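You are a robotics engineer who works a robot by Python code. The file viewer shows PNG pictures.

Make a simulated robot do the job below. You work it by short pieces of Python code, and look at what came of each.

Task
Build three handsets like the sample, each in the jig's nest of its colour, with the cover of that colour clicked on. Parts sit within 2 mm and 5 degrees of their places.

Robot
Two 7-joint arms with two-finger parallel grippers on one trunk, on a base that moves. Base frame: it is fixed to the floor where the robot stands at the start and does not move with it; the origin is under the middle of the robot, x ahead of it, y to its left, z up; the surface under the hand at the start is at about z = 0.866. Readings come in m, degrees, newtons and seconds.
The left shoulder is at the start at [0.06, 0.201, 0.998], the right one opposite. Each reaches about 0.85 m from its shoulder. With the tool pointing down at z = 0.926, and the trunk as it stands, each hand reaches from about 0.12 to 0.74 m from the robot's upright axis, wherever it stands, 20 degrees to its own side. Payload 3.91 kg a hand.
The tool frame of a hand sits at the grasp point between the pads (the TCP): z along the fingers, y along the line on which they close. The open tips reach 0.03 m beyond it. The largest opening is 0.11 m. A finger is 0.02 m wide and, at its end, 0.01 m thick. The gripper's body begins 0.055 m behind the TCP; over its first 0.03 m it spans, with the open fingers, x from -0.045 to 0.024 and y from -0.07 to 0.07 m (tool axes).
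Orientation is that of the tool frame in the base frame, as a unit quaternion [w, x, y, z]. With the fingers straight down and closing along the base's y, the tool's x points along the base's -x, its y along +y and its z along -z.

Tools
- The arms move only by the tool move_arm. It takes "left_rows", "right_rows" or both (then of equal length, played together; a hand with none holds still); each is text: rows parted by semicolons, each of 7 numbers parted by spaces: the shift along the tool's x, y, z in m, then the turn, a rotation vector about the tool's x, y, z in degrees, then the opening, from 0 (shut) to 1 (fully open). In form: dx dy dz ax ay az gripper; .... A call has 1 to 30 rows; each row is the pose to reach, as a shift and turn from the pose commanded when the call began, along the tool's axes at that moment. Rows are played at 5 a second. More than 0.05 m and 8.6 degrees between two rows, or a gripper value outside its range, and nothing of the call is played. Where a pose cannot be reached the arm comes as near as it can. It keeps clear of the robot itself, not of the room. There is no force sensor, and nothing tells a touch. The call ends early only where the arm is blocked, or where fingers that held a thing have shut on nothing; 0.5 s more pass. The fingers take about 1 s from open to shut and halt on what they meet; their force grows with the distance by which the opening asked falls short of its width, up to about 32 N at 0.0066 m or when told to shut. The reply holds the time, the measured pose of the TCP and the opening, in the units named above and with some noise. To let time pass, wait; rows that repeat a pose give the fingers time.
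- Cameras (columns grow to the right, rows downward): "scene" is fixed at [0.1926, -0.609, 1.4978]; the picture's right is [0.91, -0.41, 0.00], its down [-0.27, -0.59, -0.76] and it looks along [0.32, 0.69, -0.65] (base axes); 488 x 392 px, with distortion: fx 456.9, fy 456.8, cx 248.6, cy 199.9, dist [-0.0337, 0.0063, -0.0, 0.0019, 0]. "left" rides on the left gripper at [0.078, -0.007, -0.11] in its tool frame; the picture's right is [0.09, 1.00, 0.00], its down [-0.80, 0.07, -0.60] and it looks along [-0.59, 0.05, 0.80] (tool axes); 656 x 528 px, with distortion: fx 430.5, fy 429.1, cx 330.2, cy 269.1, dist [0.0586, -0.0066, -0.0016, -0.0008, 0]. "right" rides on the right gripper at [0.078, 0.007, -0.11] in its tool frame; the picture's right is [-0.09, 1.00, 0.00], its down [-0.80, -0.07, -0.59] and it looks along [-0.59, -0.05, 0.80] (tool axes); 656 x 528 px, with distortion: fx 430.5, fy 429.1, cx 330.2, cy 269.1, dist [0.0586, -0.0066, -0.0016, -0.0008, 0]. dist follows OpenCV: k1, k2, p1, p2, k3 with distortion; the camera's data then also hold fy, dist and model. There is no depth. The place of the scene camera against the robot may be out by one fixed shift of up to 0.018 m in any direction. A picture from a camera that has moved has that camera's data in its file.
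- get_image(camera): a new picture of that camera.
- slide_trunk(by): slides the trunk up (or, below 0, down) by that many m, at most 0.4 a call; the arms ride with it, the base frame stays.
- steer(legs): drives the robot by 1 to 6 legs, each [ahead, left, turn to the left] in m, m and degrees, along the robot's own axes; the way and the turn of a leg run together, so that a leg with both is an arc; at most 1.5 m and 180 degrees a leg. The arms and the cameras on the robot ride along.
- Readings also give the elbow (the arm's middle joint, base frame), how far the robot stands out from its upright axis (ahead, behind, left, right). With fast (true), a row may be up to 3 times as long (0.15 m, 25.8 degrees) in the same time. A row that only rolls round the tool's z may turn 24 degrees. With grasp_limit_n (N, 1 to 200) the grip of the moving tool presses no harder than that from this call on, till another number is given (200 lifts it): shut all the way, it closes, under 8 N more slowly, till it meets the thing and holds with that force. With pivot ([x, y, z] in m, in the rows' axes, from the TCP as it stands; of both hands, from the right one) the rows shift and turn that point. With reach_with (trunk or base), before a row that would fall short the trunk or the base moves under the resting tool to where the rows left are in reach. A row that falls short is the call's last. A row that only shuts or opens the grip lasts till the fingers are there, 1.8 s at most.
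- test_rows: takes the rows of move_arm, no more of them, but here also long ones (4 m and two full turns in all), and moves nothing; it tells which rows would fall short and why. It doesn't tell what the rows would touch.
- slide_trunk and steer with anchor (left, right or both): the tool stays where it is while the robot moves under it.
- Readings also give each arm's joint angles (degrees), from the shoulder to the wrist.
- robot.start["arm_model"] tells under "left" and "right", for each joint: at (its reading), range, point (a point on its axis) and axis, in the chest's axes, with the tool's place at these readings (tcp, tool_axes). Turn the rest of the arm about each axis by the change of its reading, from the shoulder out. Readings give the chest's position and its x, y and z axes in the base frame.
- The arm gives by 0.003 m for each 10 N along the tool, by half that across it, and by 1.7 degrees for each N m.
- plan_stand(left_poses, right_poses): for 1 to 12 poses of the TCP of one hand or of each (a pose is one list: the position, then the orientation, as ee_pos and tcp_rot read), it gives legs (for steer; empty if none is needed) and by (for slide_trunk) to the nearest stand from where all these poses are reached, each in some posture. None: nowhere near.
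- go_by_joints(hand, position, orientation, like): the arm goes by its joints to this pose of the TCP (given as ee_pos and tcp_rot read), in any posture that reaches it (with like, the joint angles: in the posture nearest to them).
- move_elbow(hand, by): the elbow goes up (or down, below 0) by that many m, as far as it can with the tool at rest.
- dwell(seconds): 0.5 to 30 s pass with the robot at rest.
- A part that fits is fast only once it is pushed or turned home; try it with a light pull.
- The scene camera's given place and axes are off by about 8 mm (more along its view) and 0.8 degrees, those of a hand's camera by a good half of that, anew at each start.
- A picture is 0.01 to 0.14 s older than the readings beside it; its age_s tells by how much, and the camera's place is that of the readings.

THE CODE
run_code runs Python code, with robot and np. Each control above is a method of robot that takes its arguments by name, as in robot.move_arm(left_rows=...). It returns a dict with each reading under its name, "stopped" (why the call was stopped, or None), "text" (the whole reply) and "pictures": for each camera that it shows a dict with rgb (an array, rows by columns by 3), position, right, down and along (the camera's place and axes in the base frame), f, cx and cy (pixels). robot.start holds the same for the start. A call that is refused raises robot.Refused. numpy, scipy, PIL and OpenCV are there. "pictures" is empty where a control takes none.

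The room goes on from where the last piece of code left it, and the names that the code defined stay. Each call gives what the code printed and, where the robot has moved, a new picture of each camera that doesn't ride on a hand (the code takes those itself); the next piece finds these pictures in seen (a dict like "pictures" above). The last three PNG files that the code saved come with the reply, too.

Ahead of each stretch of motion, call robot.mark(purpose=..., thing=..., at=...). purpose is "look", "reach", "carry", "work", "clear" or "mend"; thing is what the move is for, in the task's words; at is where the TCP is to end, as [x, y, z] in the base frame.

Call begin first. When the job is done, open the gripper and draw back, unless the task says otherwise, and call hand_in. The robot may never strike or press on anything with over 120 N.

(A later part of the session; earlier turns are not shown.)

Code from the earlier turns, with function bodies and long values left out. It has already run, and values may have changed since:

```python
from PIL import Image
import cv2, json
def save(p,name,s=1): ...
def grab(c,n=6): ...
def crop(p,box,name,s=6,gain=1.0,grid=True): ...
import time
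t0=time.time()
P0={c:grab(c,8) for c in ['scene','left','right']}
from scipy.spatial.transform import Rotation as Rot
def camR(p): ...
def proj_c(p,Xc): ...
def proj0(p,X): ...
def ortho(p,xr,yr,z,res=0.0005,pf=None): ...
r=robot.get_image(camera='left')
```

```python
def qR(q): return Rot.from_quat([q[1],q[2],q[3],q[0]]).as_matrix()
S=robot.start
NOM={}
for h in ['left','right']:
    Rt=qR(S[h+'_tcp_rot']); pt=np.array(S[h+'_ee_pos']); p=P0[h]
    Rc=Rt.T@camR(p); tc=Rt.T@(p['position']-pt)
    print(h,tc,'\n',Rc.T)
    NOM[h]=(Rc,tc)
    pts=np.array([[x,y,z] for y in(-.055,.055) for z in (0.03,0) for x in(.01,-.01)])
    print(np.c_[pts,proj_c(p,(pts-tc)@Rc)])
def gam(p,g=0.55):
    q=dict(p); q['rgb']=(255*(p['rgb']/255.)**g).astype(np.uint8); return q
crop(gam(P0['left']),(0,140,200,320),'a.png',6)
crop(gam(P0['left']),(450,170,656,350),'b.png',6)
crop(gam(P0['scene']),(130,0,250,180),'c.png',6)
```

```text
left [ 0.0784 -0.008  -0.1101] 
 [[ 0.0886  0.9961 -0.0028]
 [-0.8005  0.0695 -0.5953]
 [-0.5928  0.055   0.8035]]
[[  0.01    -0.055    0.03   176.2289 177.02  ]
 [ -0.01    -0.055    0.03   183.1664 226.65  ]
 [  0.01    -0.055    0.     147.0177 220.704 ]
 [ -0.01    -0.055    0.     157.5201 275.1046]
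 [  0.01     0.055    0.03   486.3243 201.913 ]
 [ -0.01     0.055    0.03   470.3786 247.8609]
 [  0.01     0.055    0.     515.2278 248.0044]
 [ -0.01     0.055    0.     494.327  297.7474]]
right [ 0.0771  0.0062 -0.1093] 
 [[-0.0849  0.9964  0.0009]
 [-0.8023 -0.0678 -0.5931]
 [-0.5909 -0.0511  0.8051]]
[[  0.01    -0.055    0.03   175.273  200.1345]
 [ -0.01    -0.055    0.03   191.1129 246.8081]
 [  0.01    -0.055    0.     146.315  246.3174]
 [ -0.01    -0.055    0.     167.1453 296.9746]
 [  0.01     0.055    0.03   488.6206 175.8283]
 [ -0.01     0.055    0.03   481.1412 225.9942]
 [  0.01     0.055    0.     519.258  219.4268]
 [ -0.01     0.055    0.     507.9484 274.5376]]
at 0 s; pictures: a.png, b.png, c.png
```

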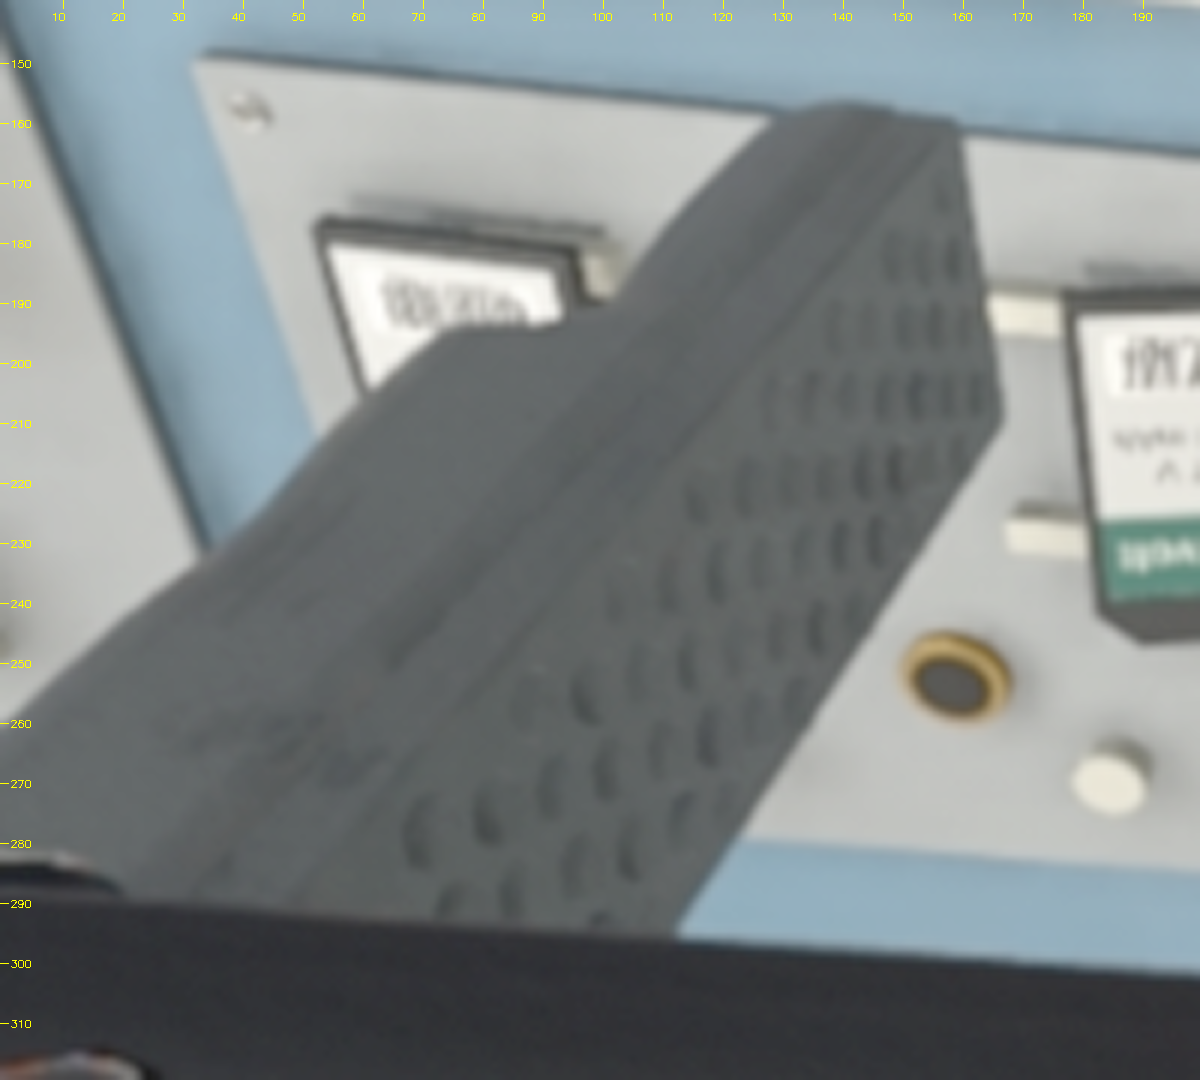

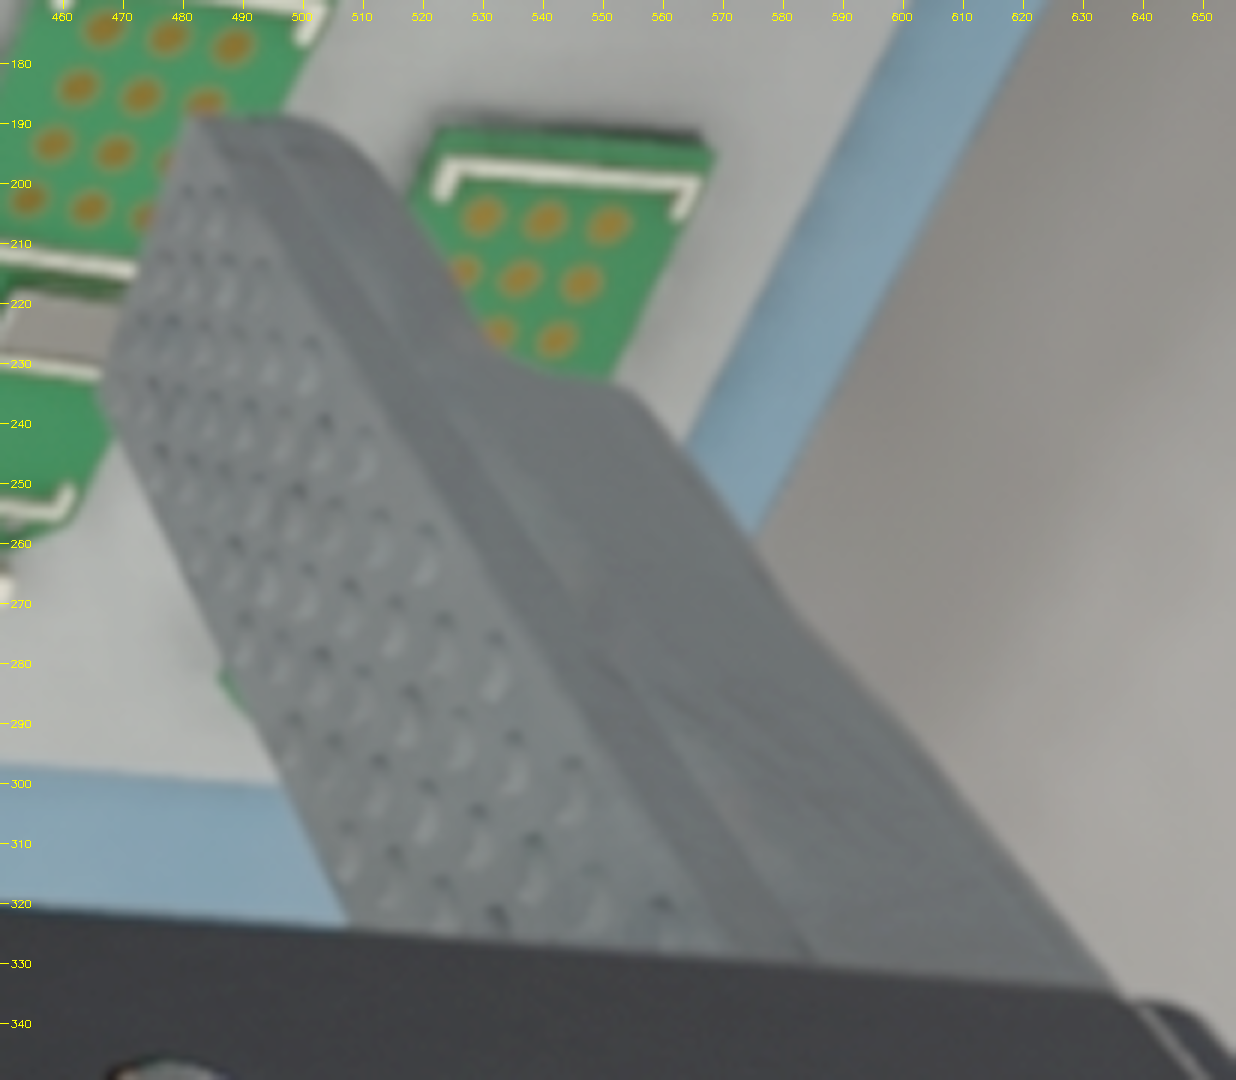

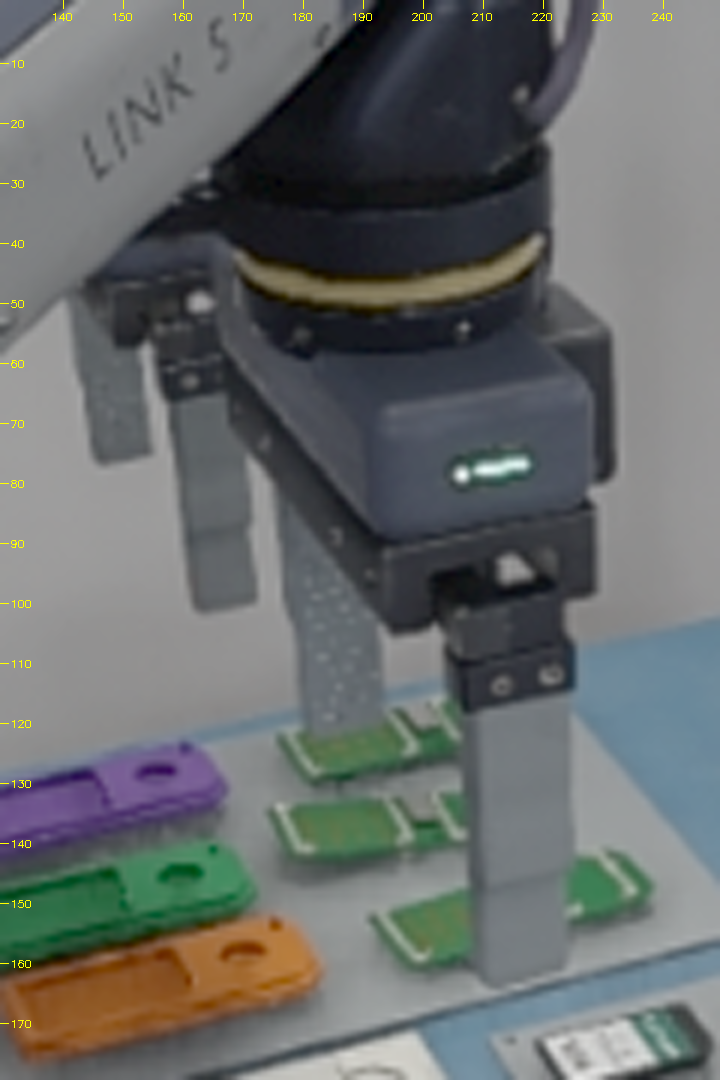

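```python
import pickle, os
RD=np.diag([-1.,1.,-1.])
def Rz(d): return Rot.from_euler('z',d,degrees=True).as_matrix()
def Rx(d): return Rot.from_euler('x',d,degrees=True).as_matrix()
def Ry(d): return Rot.from_euler('y',d,degrees=True).as_matrix()
def rv(R): return Rot.from_matrix(R).as_rotvec(degrees=True)
def Rv(v): return Rot.from_rotvec(np.array(v,float),degrees=True).as_matrix()
CMD={h:[np.array(S[h+'_ee_pos']),RD.copy(),0.11] for h in ['left','right']}
LAST={'r':S}; LOG=[]
def plan(h,wps,v=0.16,w=30.,rad=0.02,acc=0.45,vend=None):
    """wps: list of (p,R,width[,vmax of the leg]); rounded corners, eased speed; gives poses at 5 Hz"""
    pts=[tuple(CMD[h])]; vs=[]
    for wp in wps:
        p,R,g=wp[:3]
        pts.append((np.array(p,float) if p is not None else pts[-1][0],R if R is not None else pts[-1][1],g if g is not None else pts[-1][2]))
        vs.append(wp[3] if len(wp)>3 else v)
    R0=pts[0][1]
    Q=np.array([np.r_[p,rv(R@R0.T),g] for p,R,g in pts])
    def ln(d): return max(np.linalg.norm(d[:3]),np.linalg.norm(d[3:6])*v/w,abs(d[6])*v/0.09,1e-6)
    L=[ln(Q[i+1]-Q[i]) for i in range(len(Q)-1)]
    D=[Q[0]]; V=[vs[0]]
    for i in range(1,len(Q)):
        if i<len(Q)-1:
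            r=min(rad,L[i-1]*.45,L[i]*.45)
            a=Q[i]+(Q[i-1]-Q[i])*r/L[i-1]; b=Q[i]+(Q[i+1]-Q[i])*r/L[i]
        else: a=Q[i]; b=None
        s0=D[-1]
        for t in np.linspace(0,1,81)[1:]: D.append(s0+(a-s0)*t); V.append(vs[i-1])
        if b is not None:
            for t in np.linspace(0,1,41)[1:]: D.append((1-t)**2*a+2*t*(1-t)*Q[i]+t*t*b); V.append(min(vs[i-1]*(1-t)+vs[i]*t,max(0.02,np.sqrt(acc*r*1.5))))
    D=np.array(D); V=np.array(V); ds=np.array([ln(d) for d in np.diff(D,axis=0)])
    V[0]=V[-1]=0.002
    for i in range(1,len(V)): V[i]=min(V[i],np.sqrt(V[i-1]**2+2*acc*ds[i-1]))
    for i in range(len(V)-2,-1,-1): V[i]=min(V[i],np.sqrt(V[i+1]**2+2*acc*.6*ds[i]))
    T=np.r_[0,np.cumsum(ds/((V[1:]+V[:-1])/2))]
    n=int(min(30,max(1,np.ceil(T[-1]*5))))
    out=[]
    for t in np.linspace(0,T[-1],n+1)[1:]:
        q=np.array([np.interp(t,T,D[:,k]) for k in range(7)])
        out.append((q[:3],Rv(q[3:6])@R0,q[6]))
    return out
def rows_of(h,poses):
    p0,R0,_=CMD[h]
    return '; '.join(' '.join('%.6f'%x for x in np.r_[R0.T@(p-p0),rv(R0.T@R),np.clip(g/0.11,0,1)]) for p,R,g in poses)
def play(plans,quiet=False,**kw):
    n=max(len(v) for v in plans.values())
    plans={h:list(v)+[v[-1]]*(n-len(v)) for h,v in plans.items()}
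    r=robot.move_arm(**{h+'_rows':rows_of(h,v) for h,v in plans.items()},**kw)
    LAST['r']=r
    for h,v in plans.items():
        CMD[h]=[v[-1][0].copy(),v[-1][1].copy(),float(v[-1][2])]
        e=np.array(r[h+'_ee_pos'])-CMD[h][0]; er=rv(qR(r[h+'_tcp_rot'])@CMD[h][1].T)
        LOG.append((h,r['t'],CMD[h][0].copy(),CMD[h][1].copy(),e,er,r[h+'_grip_width']))
        print(h,'rows',n,'t',r['t'],'cmd',CMD[h][0],'err mm',np.round(e*1e3,2),'deg',np.round(er,2),'w',r[h+'_grip_width'],'stopped',r['stopped'])
    if r['stopped']: print(r['text'])
    return r
def move(h,wps,kw={},**k): return play({h:plan(h,wps,**k)},**kw)
pl=plan('left',[((0.335,0.245,1.06),RD,0.11),((0.345,0.279,0.96),RD,0.07),((0.36,0.279,0.905),RD,0.06)])
print(len(pl)); print(robot.test_rows(left_rows=rows_of('left',pl))['text'])
for tgt in [(0.36,0.43,0.90),(0.53,0.43,0.90),(0.59,0.02,0.90),(0.33,0.0,0.91)]:
    print(tgt,robot.test_rows(left_rows=rows_of('left',[(np.array(tgt),RD,0.05)]))['text'])
for tgt,yaw in [((0.36,-0.25,0.90),0),((0.58,-0.24,0.90),0),((0.58,-0.24,0.90),90),((0.58,-0.24,0.90),-90),((0.59,0.02,0.90),0),((0.33,0.17,0.91),0),((0.40,0.17,0.91),90),((0.40,0.17,0.91),-90)]:
    print(tgt,yaw,robot.test_rows(right_rows=rows_of('right',[(np.array(tgt),Rz(yaw)@RD,0.05)]))['text'])
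```

```text
12
every row is in reach
(0.36, 0.43, 0.9) every row is in reach
(0.53, 0.43, 0.9) every row is in reach
(0.59, 0.02, 0.9) every row is in reach
(0.33, 0.0, 0.91) every row is in reach
(0.36, -0.25, 0.9) 0 every row is in reach
(0.58, -0.24, 0.9) 0 every row is in reach
(0.58, -0.24, 0.9) 90 every row is in reach
(0.58, -0.24, 0.9) -90 every row is in reach
(0.59, 0.02, 0.9) 0 every row is in reach
(0.33, 0.17, 0.91) 0 every row is in reach
(0.4, 0.17, 0.91) 90 right hand would fall short: row 1 (row 1: the arm would meet the other arm; short by 0.086 m and 20.0 degrees; the last pose is in reach with the trunk moved by 0.1 m; with reach_with the robot looks for a place from which the rows are in reach)
(0.4, 0.17, 0.91) -90 right hand would fall short: row 1 (row 1: the arm would meet the other arm; short by 0.086 m and 20.0 degrees; the last pose is in reach with the trunk moved by 0.1 m; with reach_with the robot looks for a place from which the rows are in reach)
at 0 s; pictures: scene
```

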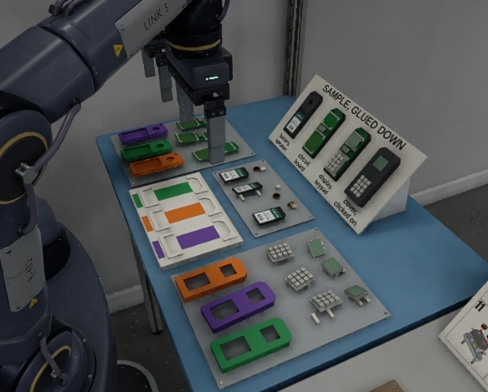

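```python
VIEWS=[]
def addview(p,h,r,tag):
    v=dict(p); v['hand']=h; v['tag']=tag; v['id']=len(VIEWS)
    if h!='scene':
        v['ee']=np.array(r[h+'_ee_pos']); v['eR']=qR(r[h+'_tcp_rot']); v['w']=r[h+'_grip_width']
        v['cp']=CMD[h][0].copy(); v['cR']=CMD[h][1].copy()
    VIEWS.append(v)
    pickle.dump(v,open('view%03d.pkl'%v['id'],'wb'))
    return v
for c in ['scene','left','right']: addview(P0[c],c,S,'start')
def look(h,tag,n=5):
    v=addview(grab(h,n),h,LAST['r'],tag); print('view',v['id'],h,tag); return v
robot.mark(purpose='reach',thing='orange housing',at=[0.36,0.279,0.905])
r=move('left',[((0.338,0.245,1.05),RD,0.095)])
print(r['text']); print(r['pictures'].keys())
v=look('left','approach1'); save(v,'a.png',2)
print(v['position'],v['along'])
```

```text
left rows 6 t 2.4 cmd [0.338 0.245 1.05 ] err mm [-1.3  2.3 -1.3] deg [-0.11  0.23  0.  ] w 0.095 stopped None
t: 2.4
left_ee_pos: [0.3367, 0.2473, 1.0487]
left_tcp_rot: [-0.002, 0.0, 1.0, -0.001]
left_grip_width: 0.095
left_joint angles: [-9.9, -3.6, -0.3, 108.6, -20.1, 79.4, 14.2]
left_elbow: [0.0387, 0.3231, 1.3157]
right_ee_pos: [0.3689, -0.0803, 1.1838]
right_tcp_rot: [-0.001, 0.001, 1.0, 0.0]
right_grip_width: 0.11
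right_joint angles: [-38.1, 14.0, 0.9, 76.2, -16.0, 102.2, 37.3]
right_elbow: [0.1271, -0.2653, 1.3211]
left joints allow a turn about the tool's z of: [180.0, -160.0]
trunk travel left (down, up): [-0.442, 0.148]
robot x, y, heading: [-0.0027, -0.0021, -0.0]
stands out: [0.421, 0.287, 0.389, 0.344]
chest position: [0.0007, -0.0004, 0.9974]
chest axes: [[1.0, 0.0, -0.0011], [0.0, 1.0, -0.0004], [0.0011, 0.0004, 1.0]]
dict_keys([])
view 3 left approach1
[0.2588 0.2381 1.1596] [ 0.588   0.0515 -0.8072]
at 2 s; pictures: scene, a.png
```

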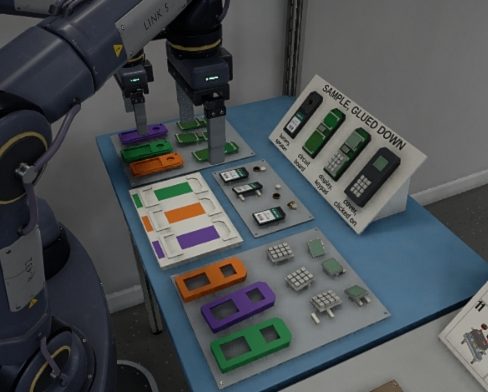

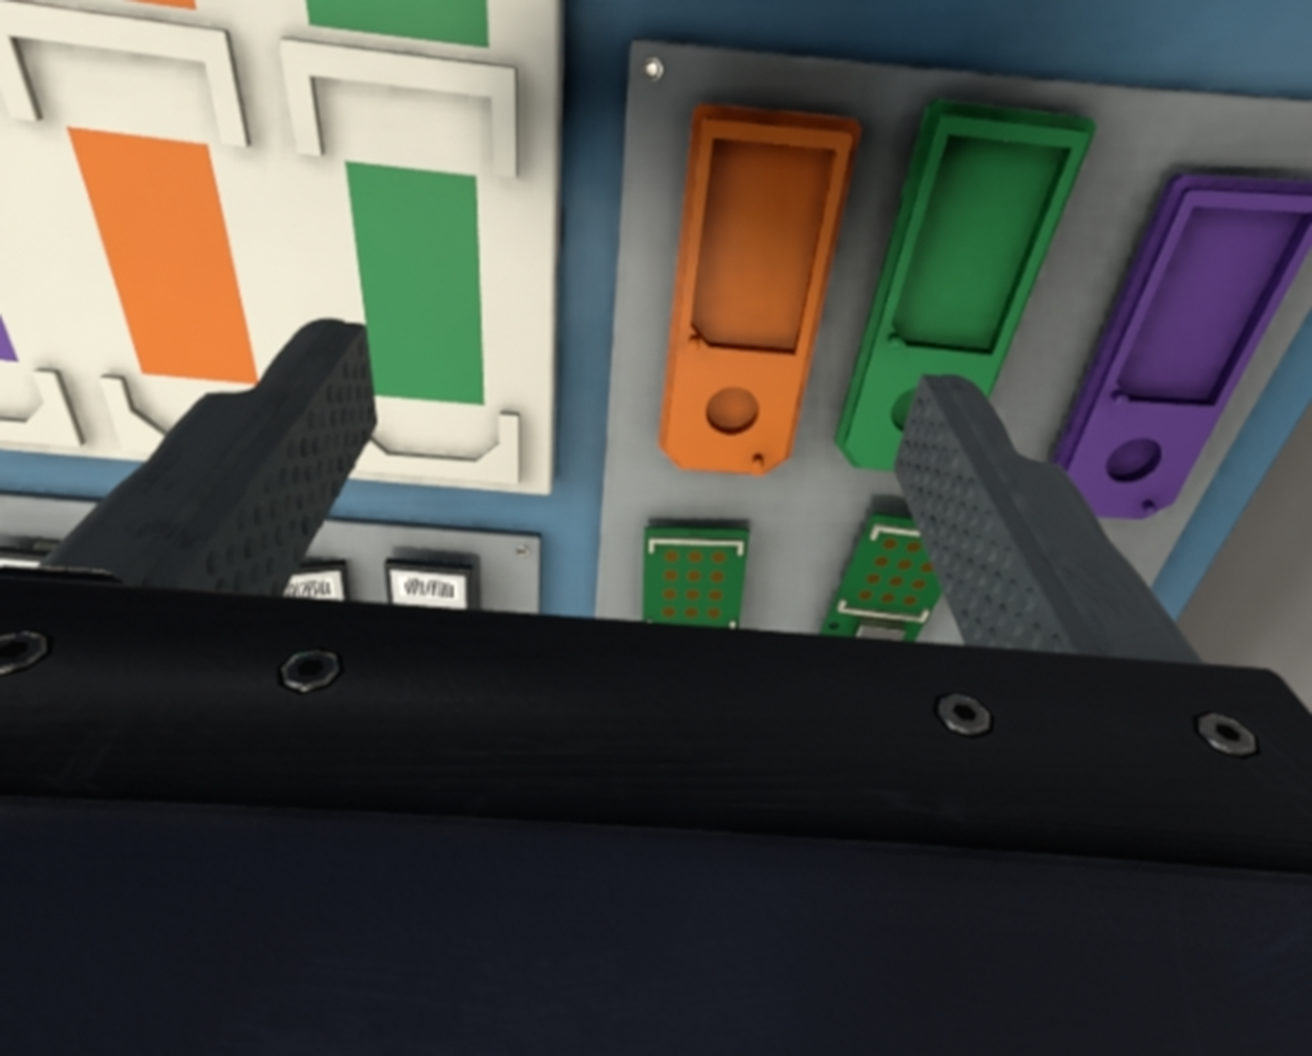

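```python
for i in range(2):
  for h in ['right','left']:
    q=robot.get_image(camera=h)['pictures'][h]; print(h,q['position'],q['right'],q['down'],q['along'])
print(P0['right']['position'],P0['right']['right'],P0['right']['down'],P0['right']['along'])
t=robot.test_rows(left_rows='0 0 0 0 0 0 1'); print(t)
v=VIEWS[3]
crop(gam(v,.7),(315,35,560,250),'a.png',6)
crop(v,(40,0,290,260),'b.png',5)
```

```text
right [ 0.2919 -0.074   1.2932] [ 0.0868  0.9962 -0.0013] [ 0.8028 -0.0691  0.5924] [ 0.59   -0.0525 -0.8057]
left [0.2588 0.2381 1.1596] [-0.0874  0.9962 -0.0002] [0.8042 0.0706 0.5902] [ 0.588   0.0515 -0.8072]
right [ 0.2919 -0.074   1.2932] [ 0.0868  0.9962 -0.0013] [ 0.8028 -0.0691  0.5924] [ 0.59   -0.0525 -0.8057]
left [0.2588 0.2381 1.1596] [-0.0874  0.9962 -0.0002] [0.8042 0.0706 0.5902] [ 0.588   0.0515 -0.8072]
[ 0.2918 -0.0739  1.2933] [ 0.0869  0.9962 -0.0009] [ 0.8022 -0.0694  0.5931] [ 0.5908 -0.0523 -0.8051]
{'stopped': None, 'text': 'every row is in reach', 'every row is in reach': '', 'pictures': {}}
at 2 s; pictures: scene, a.png, b.png
```

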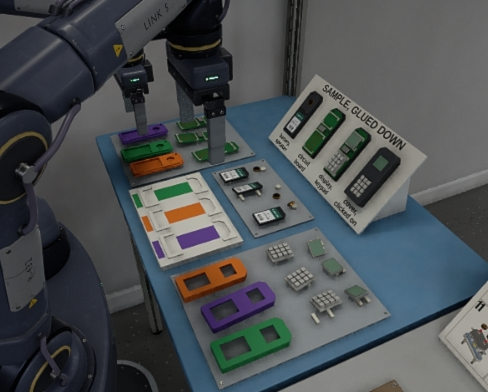

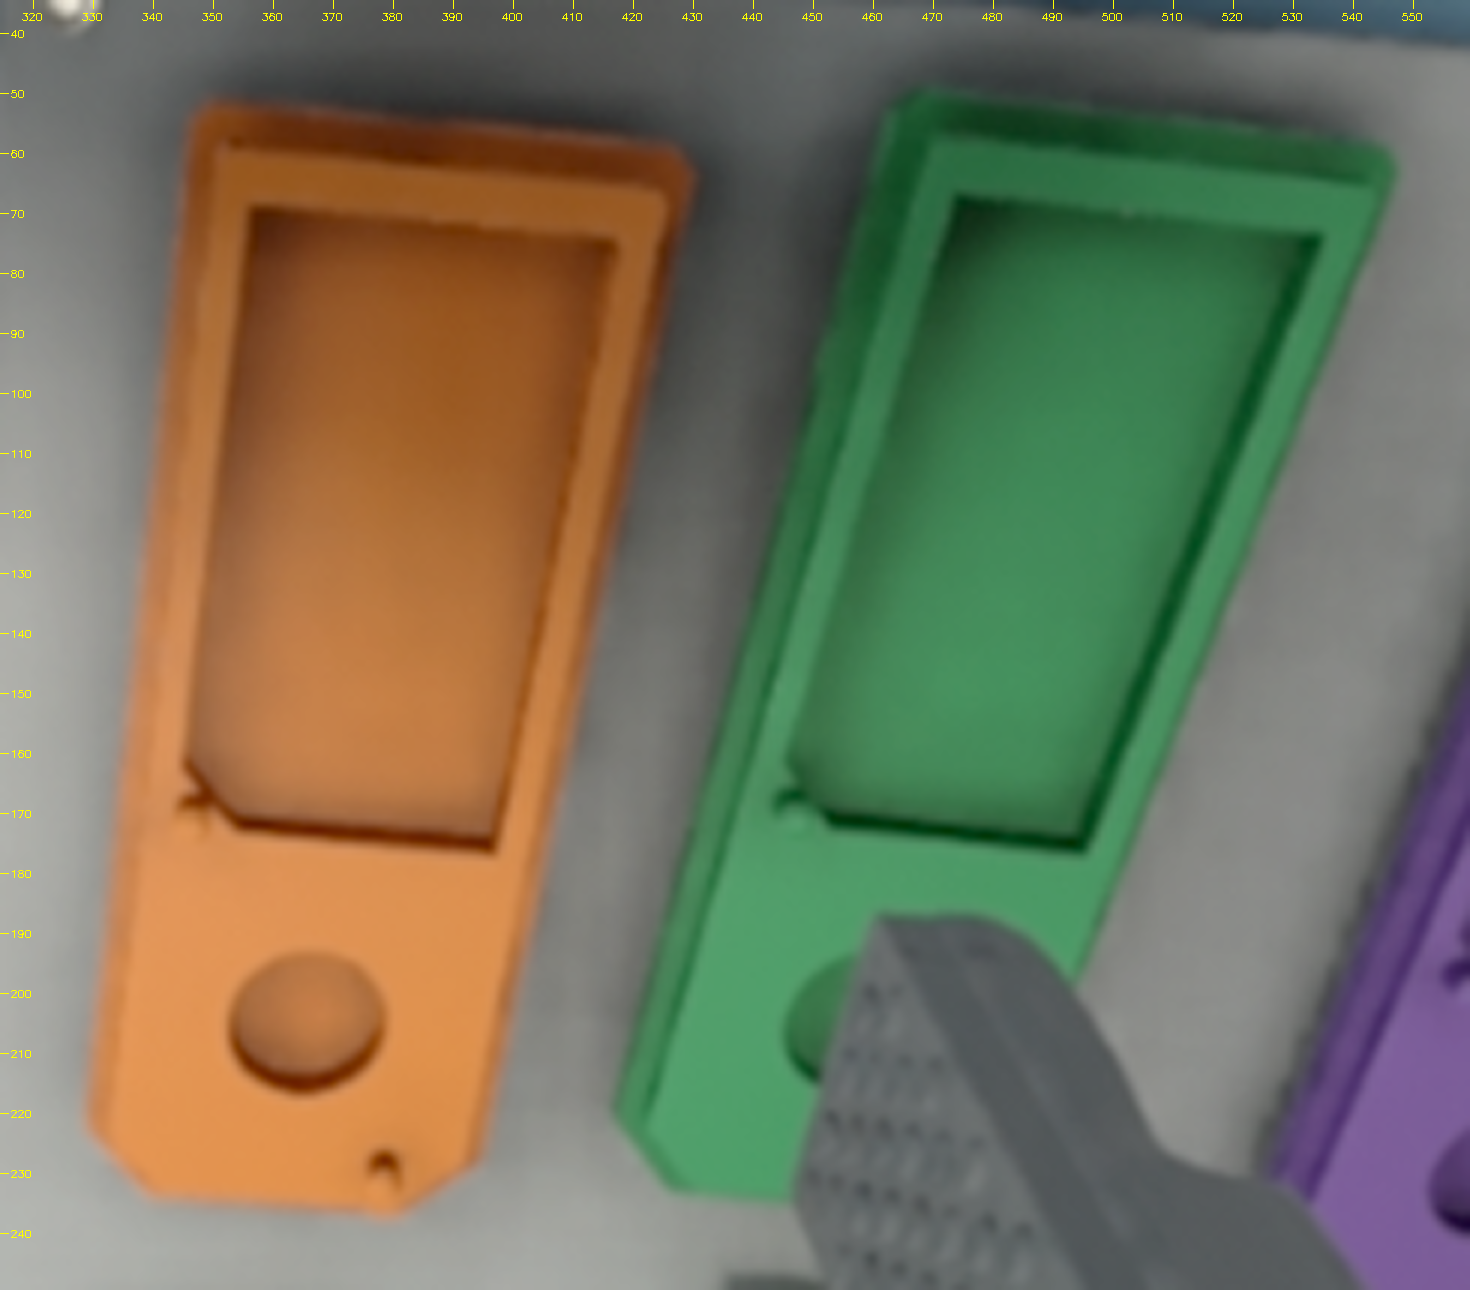

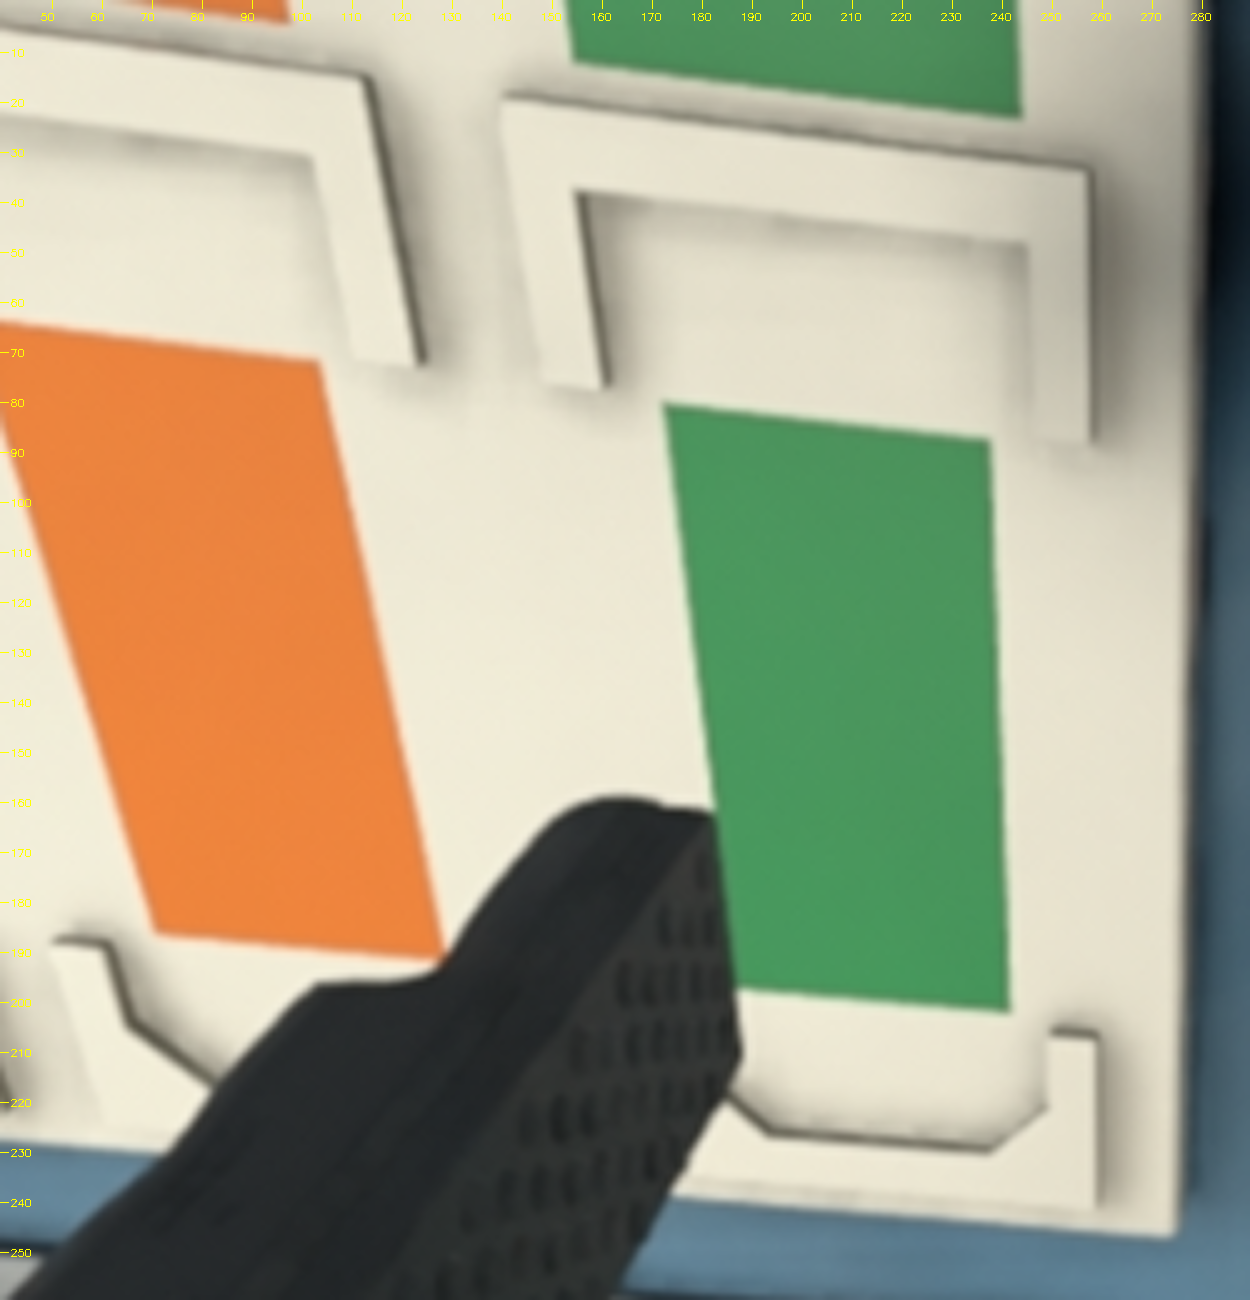

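```python
crop(gam(VIEWS[2],.7),(380,0,656,290),'a.png',5)
crop(gam(VIEWS[0],.8),(120,160,250,280),'b.png',10)
crop(gam(VIEWS[2],.5),(0,180,220,420),'c.png',5)
import os,sys,scipy; print(os.cpu_count(),sys.version,scipy.__version__,cv2.__version__)
```

```text
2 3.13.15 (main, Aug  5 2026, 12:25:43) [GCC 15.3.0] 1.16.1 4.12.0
at 2 s; pictures: a.png, b.png, c.png
```

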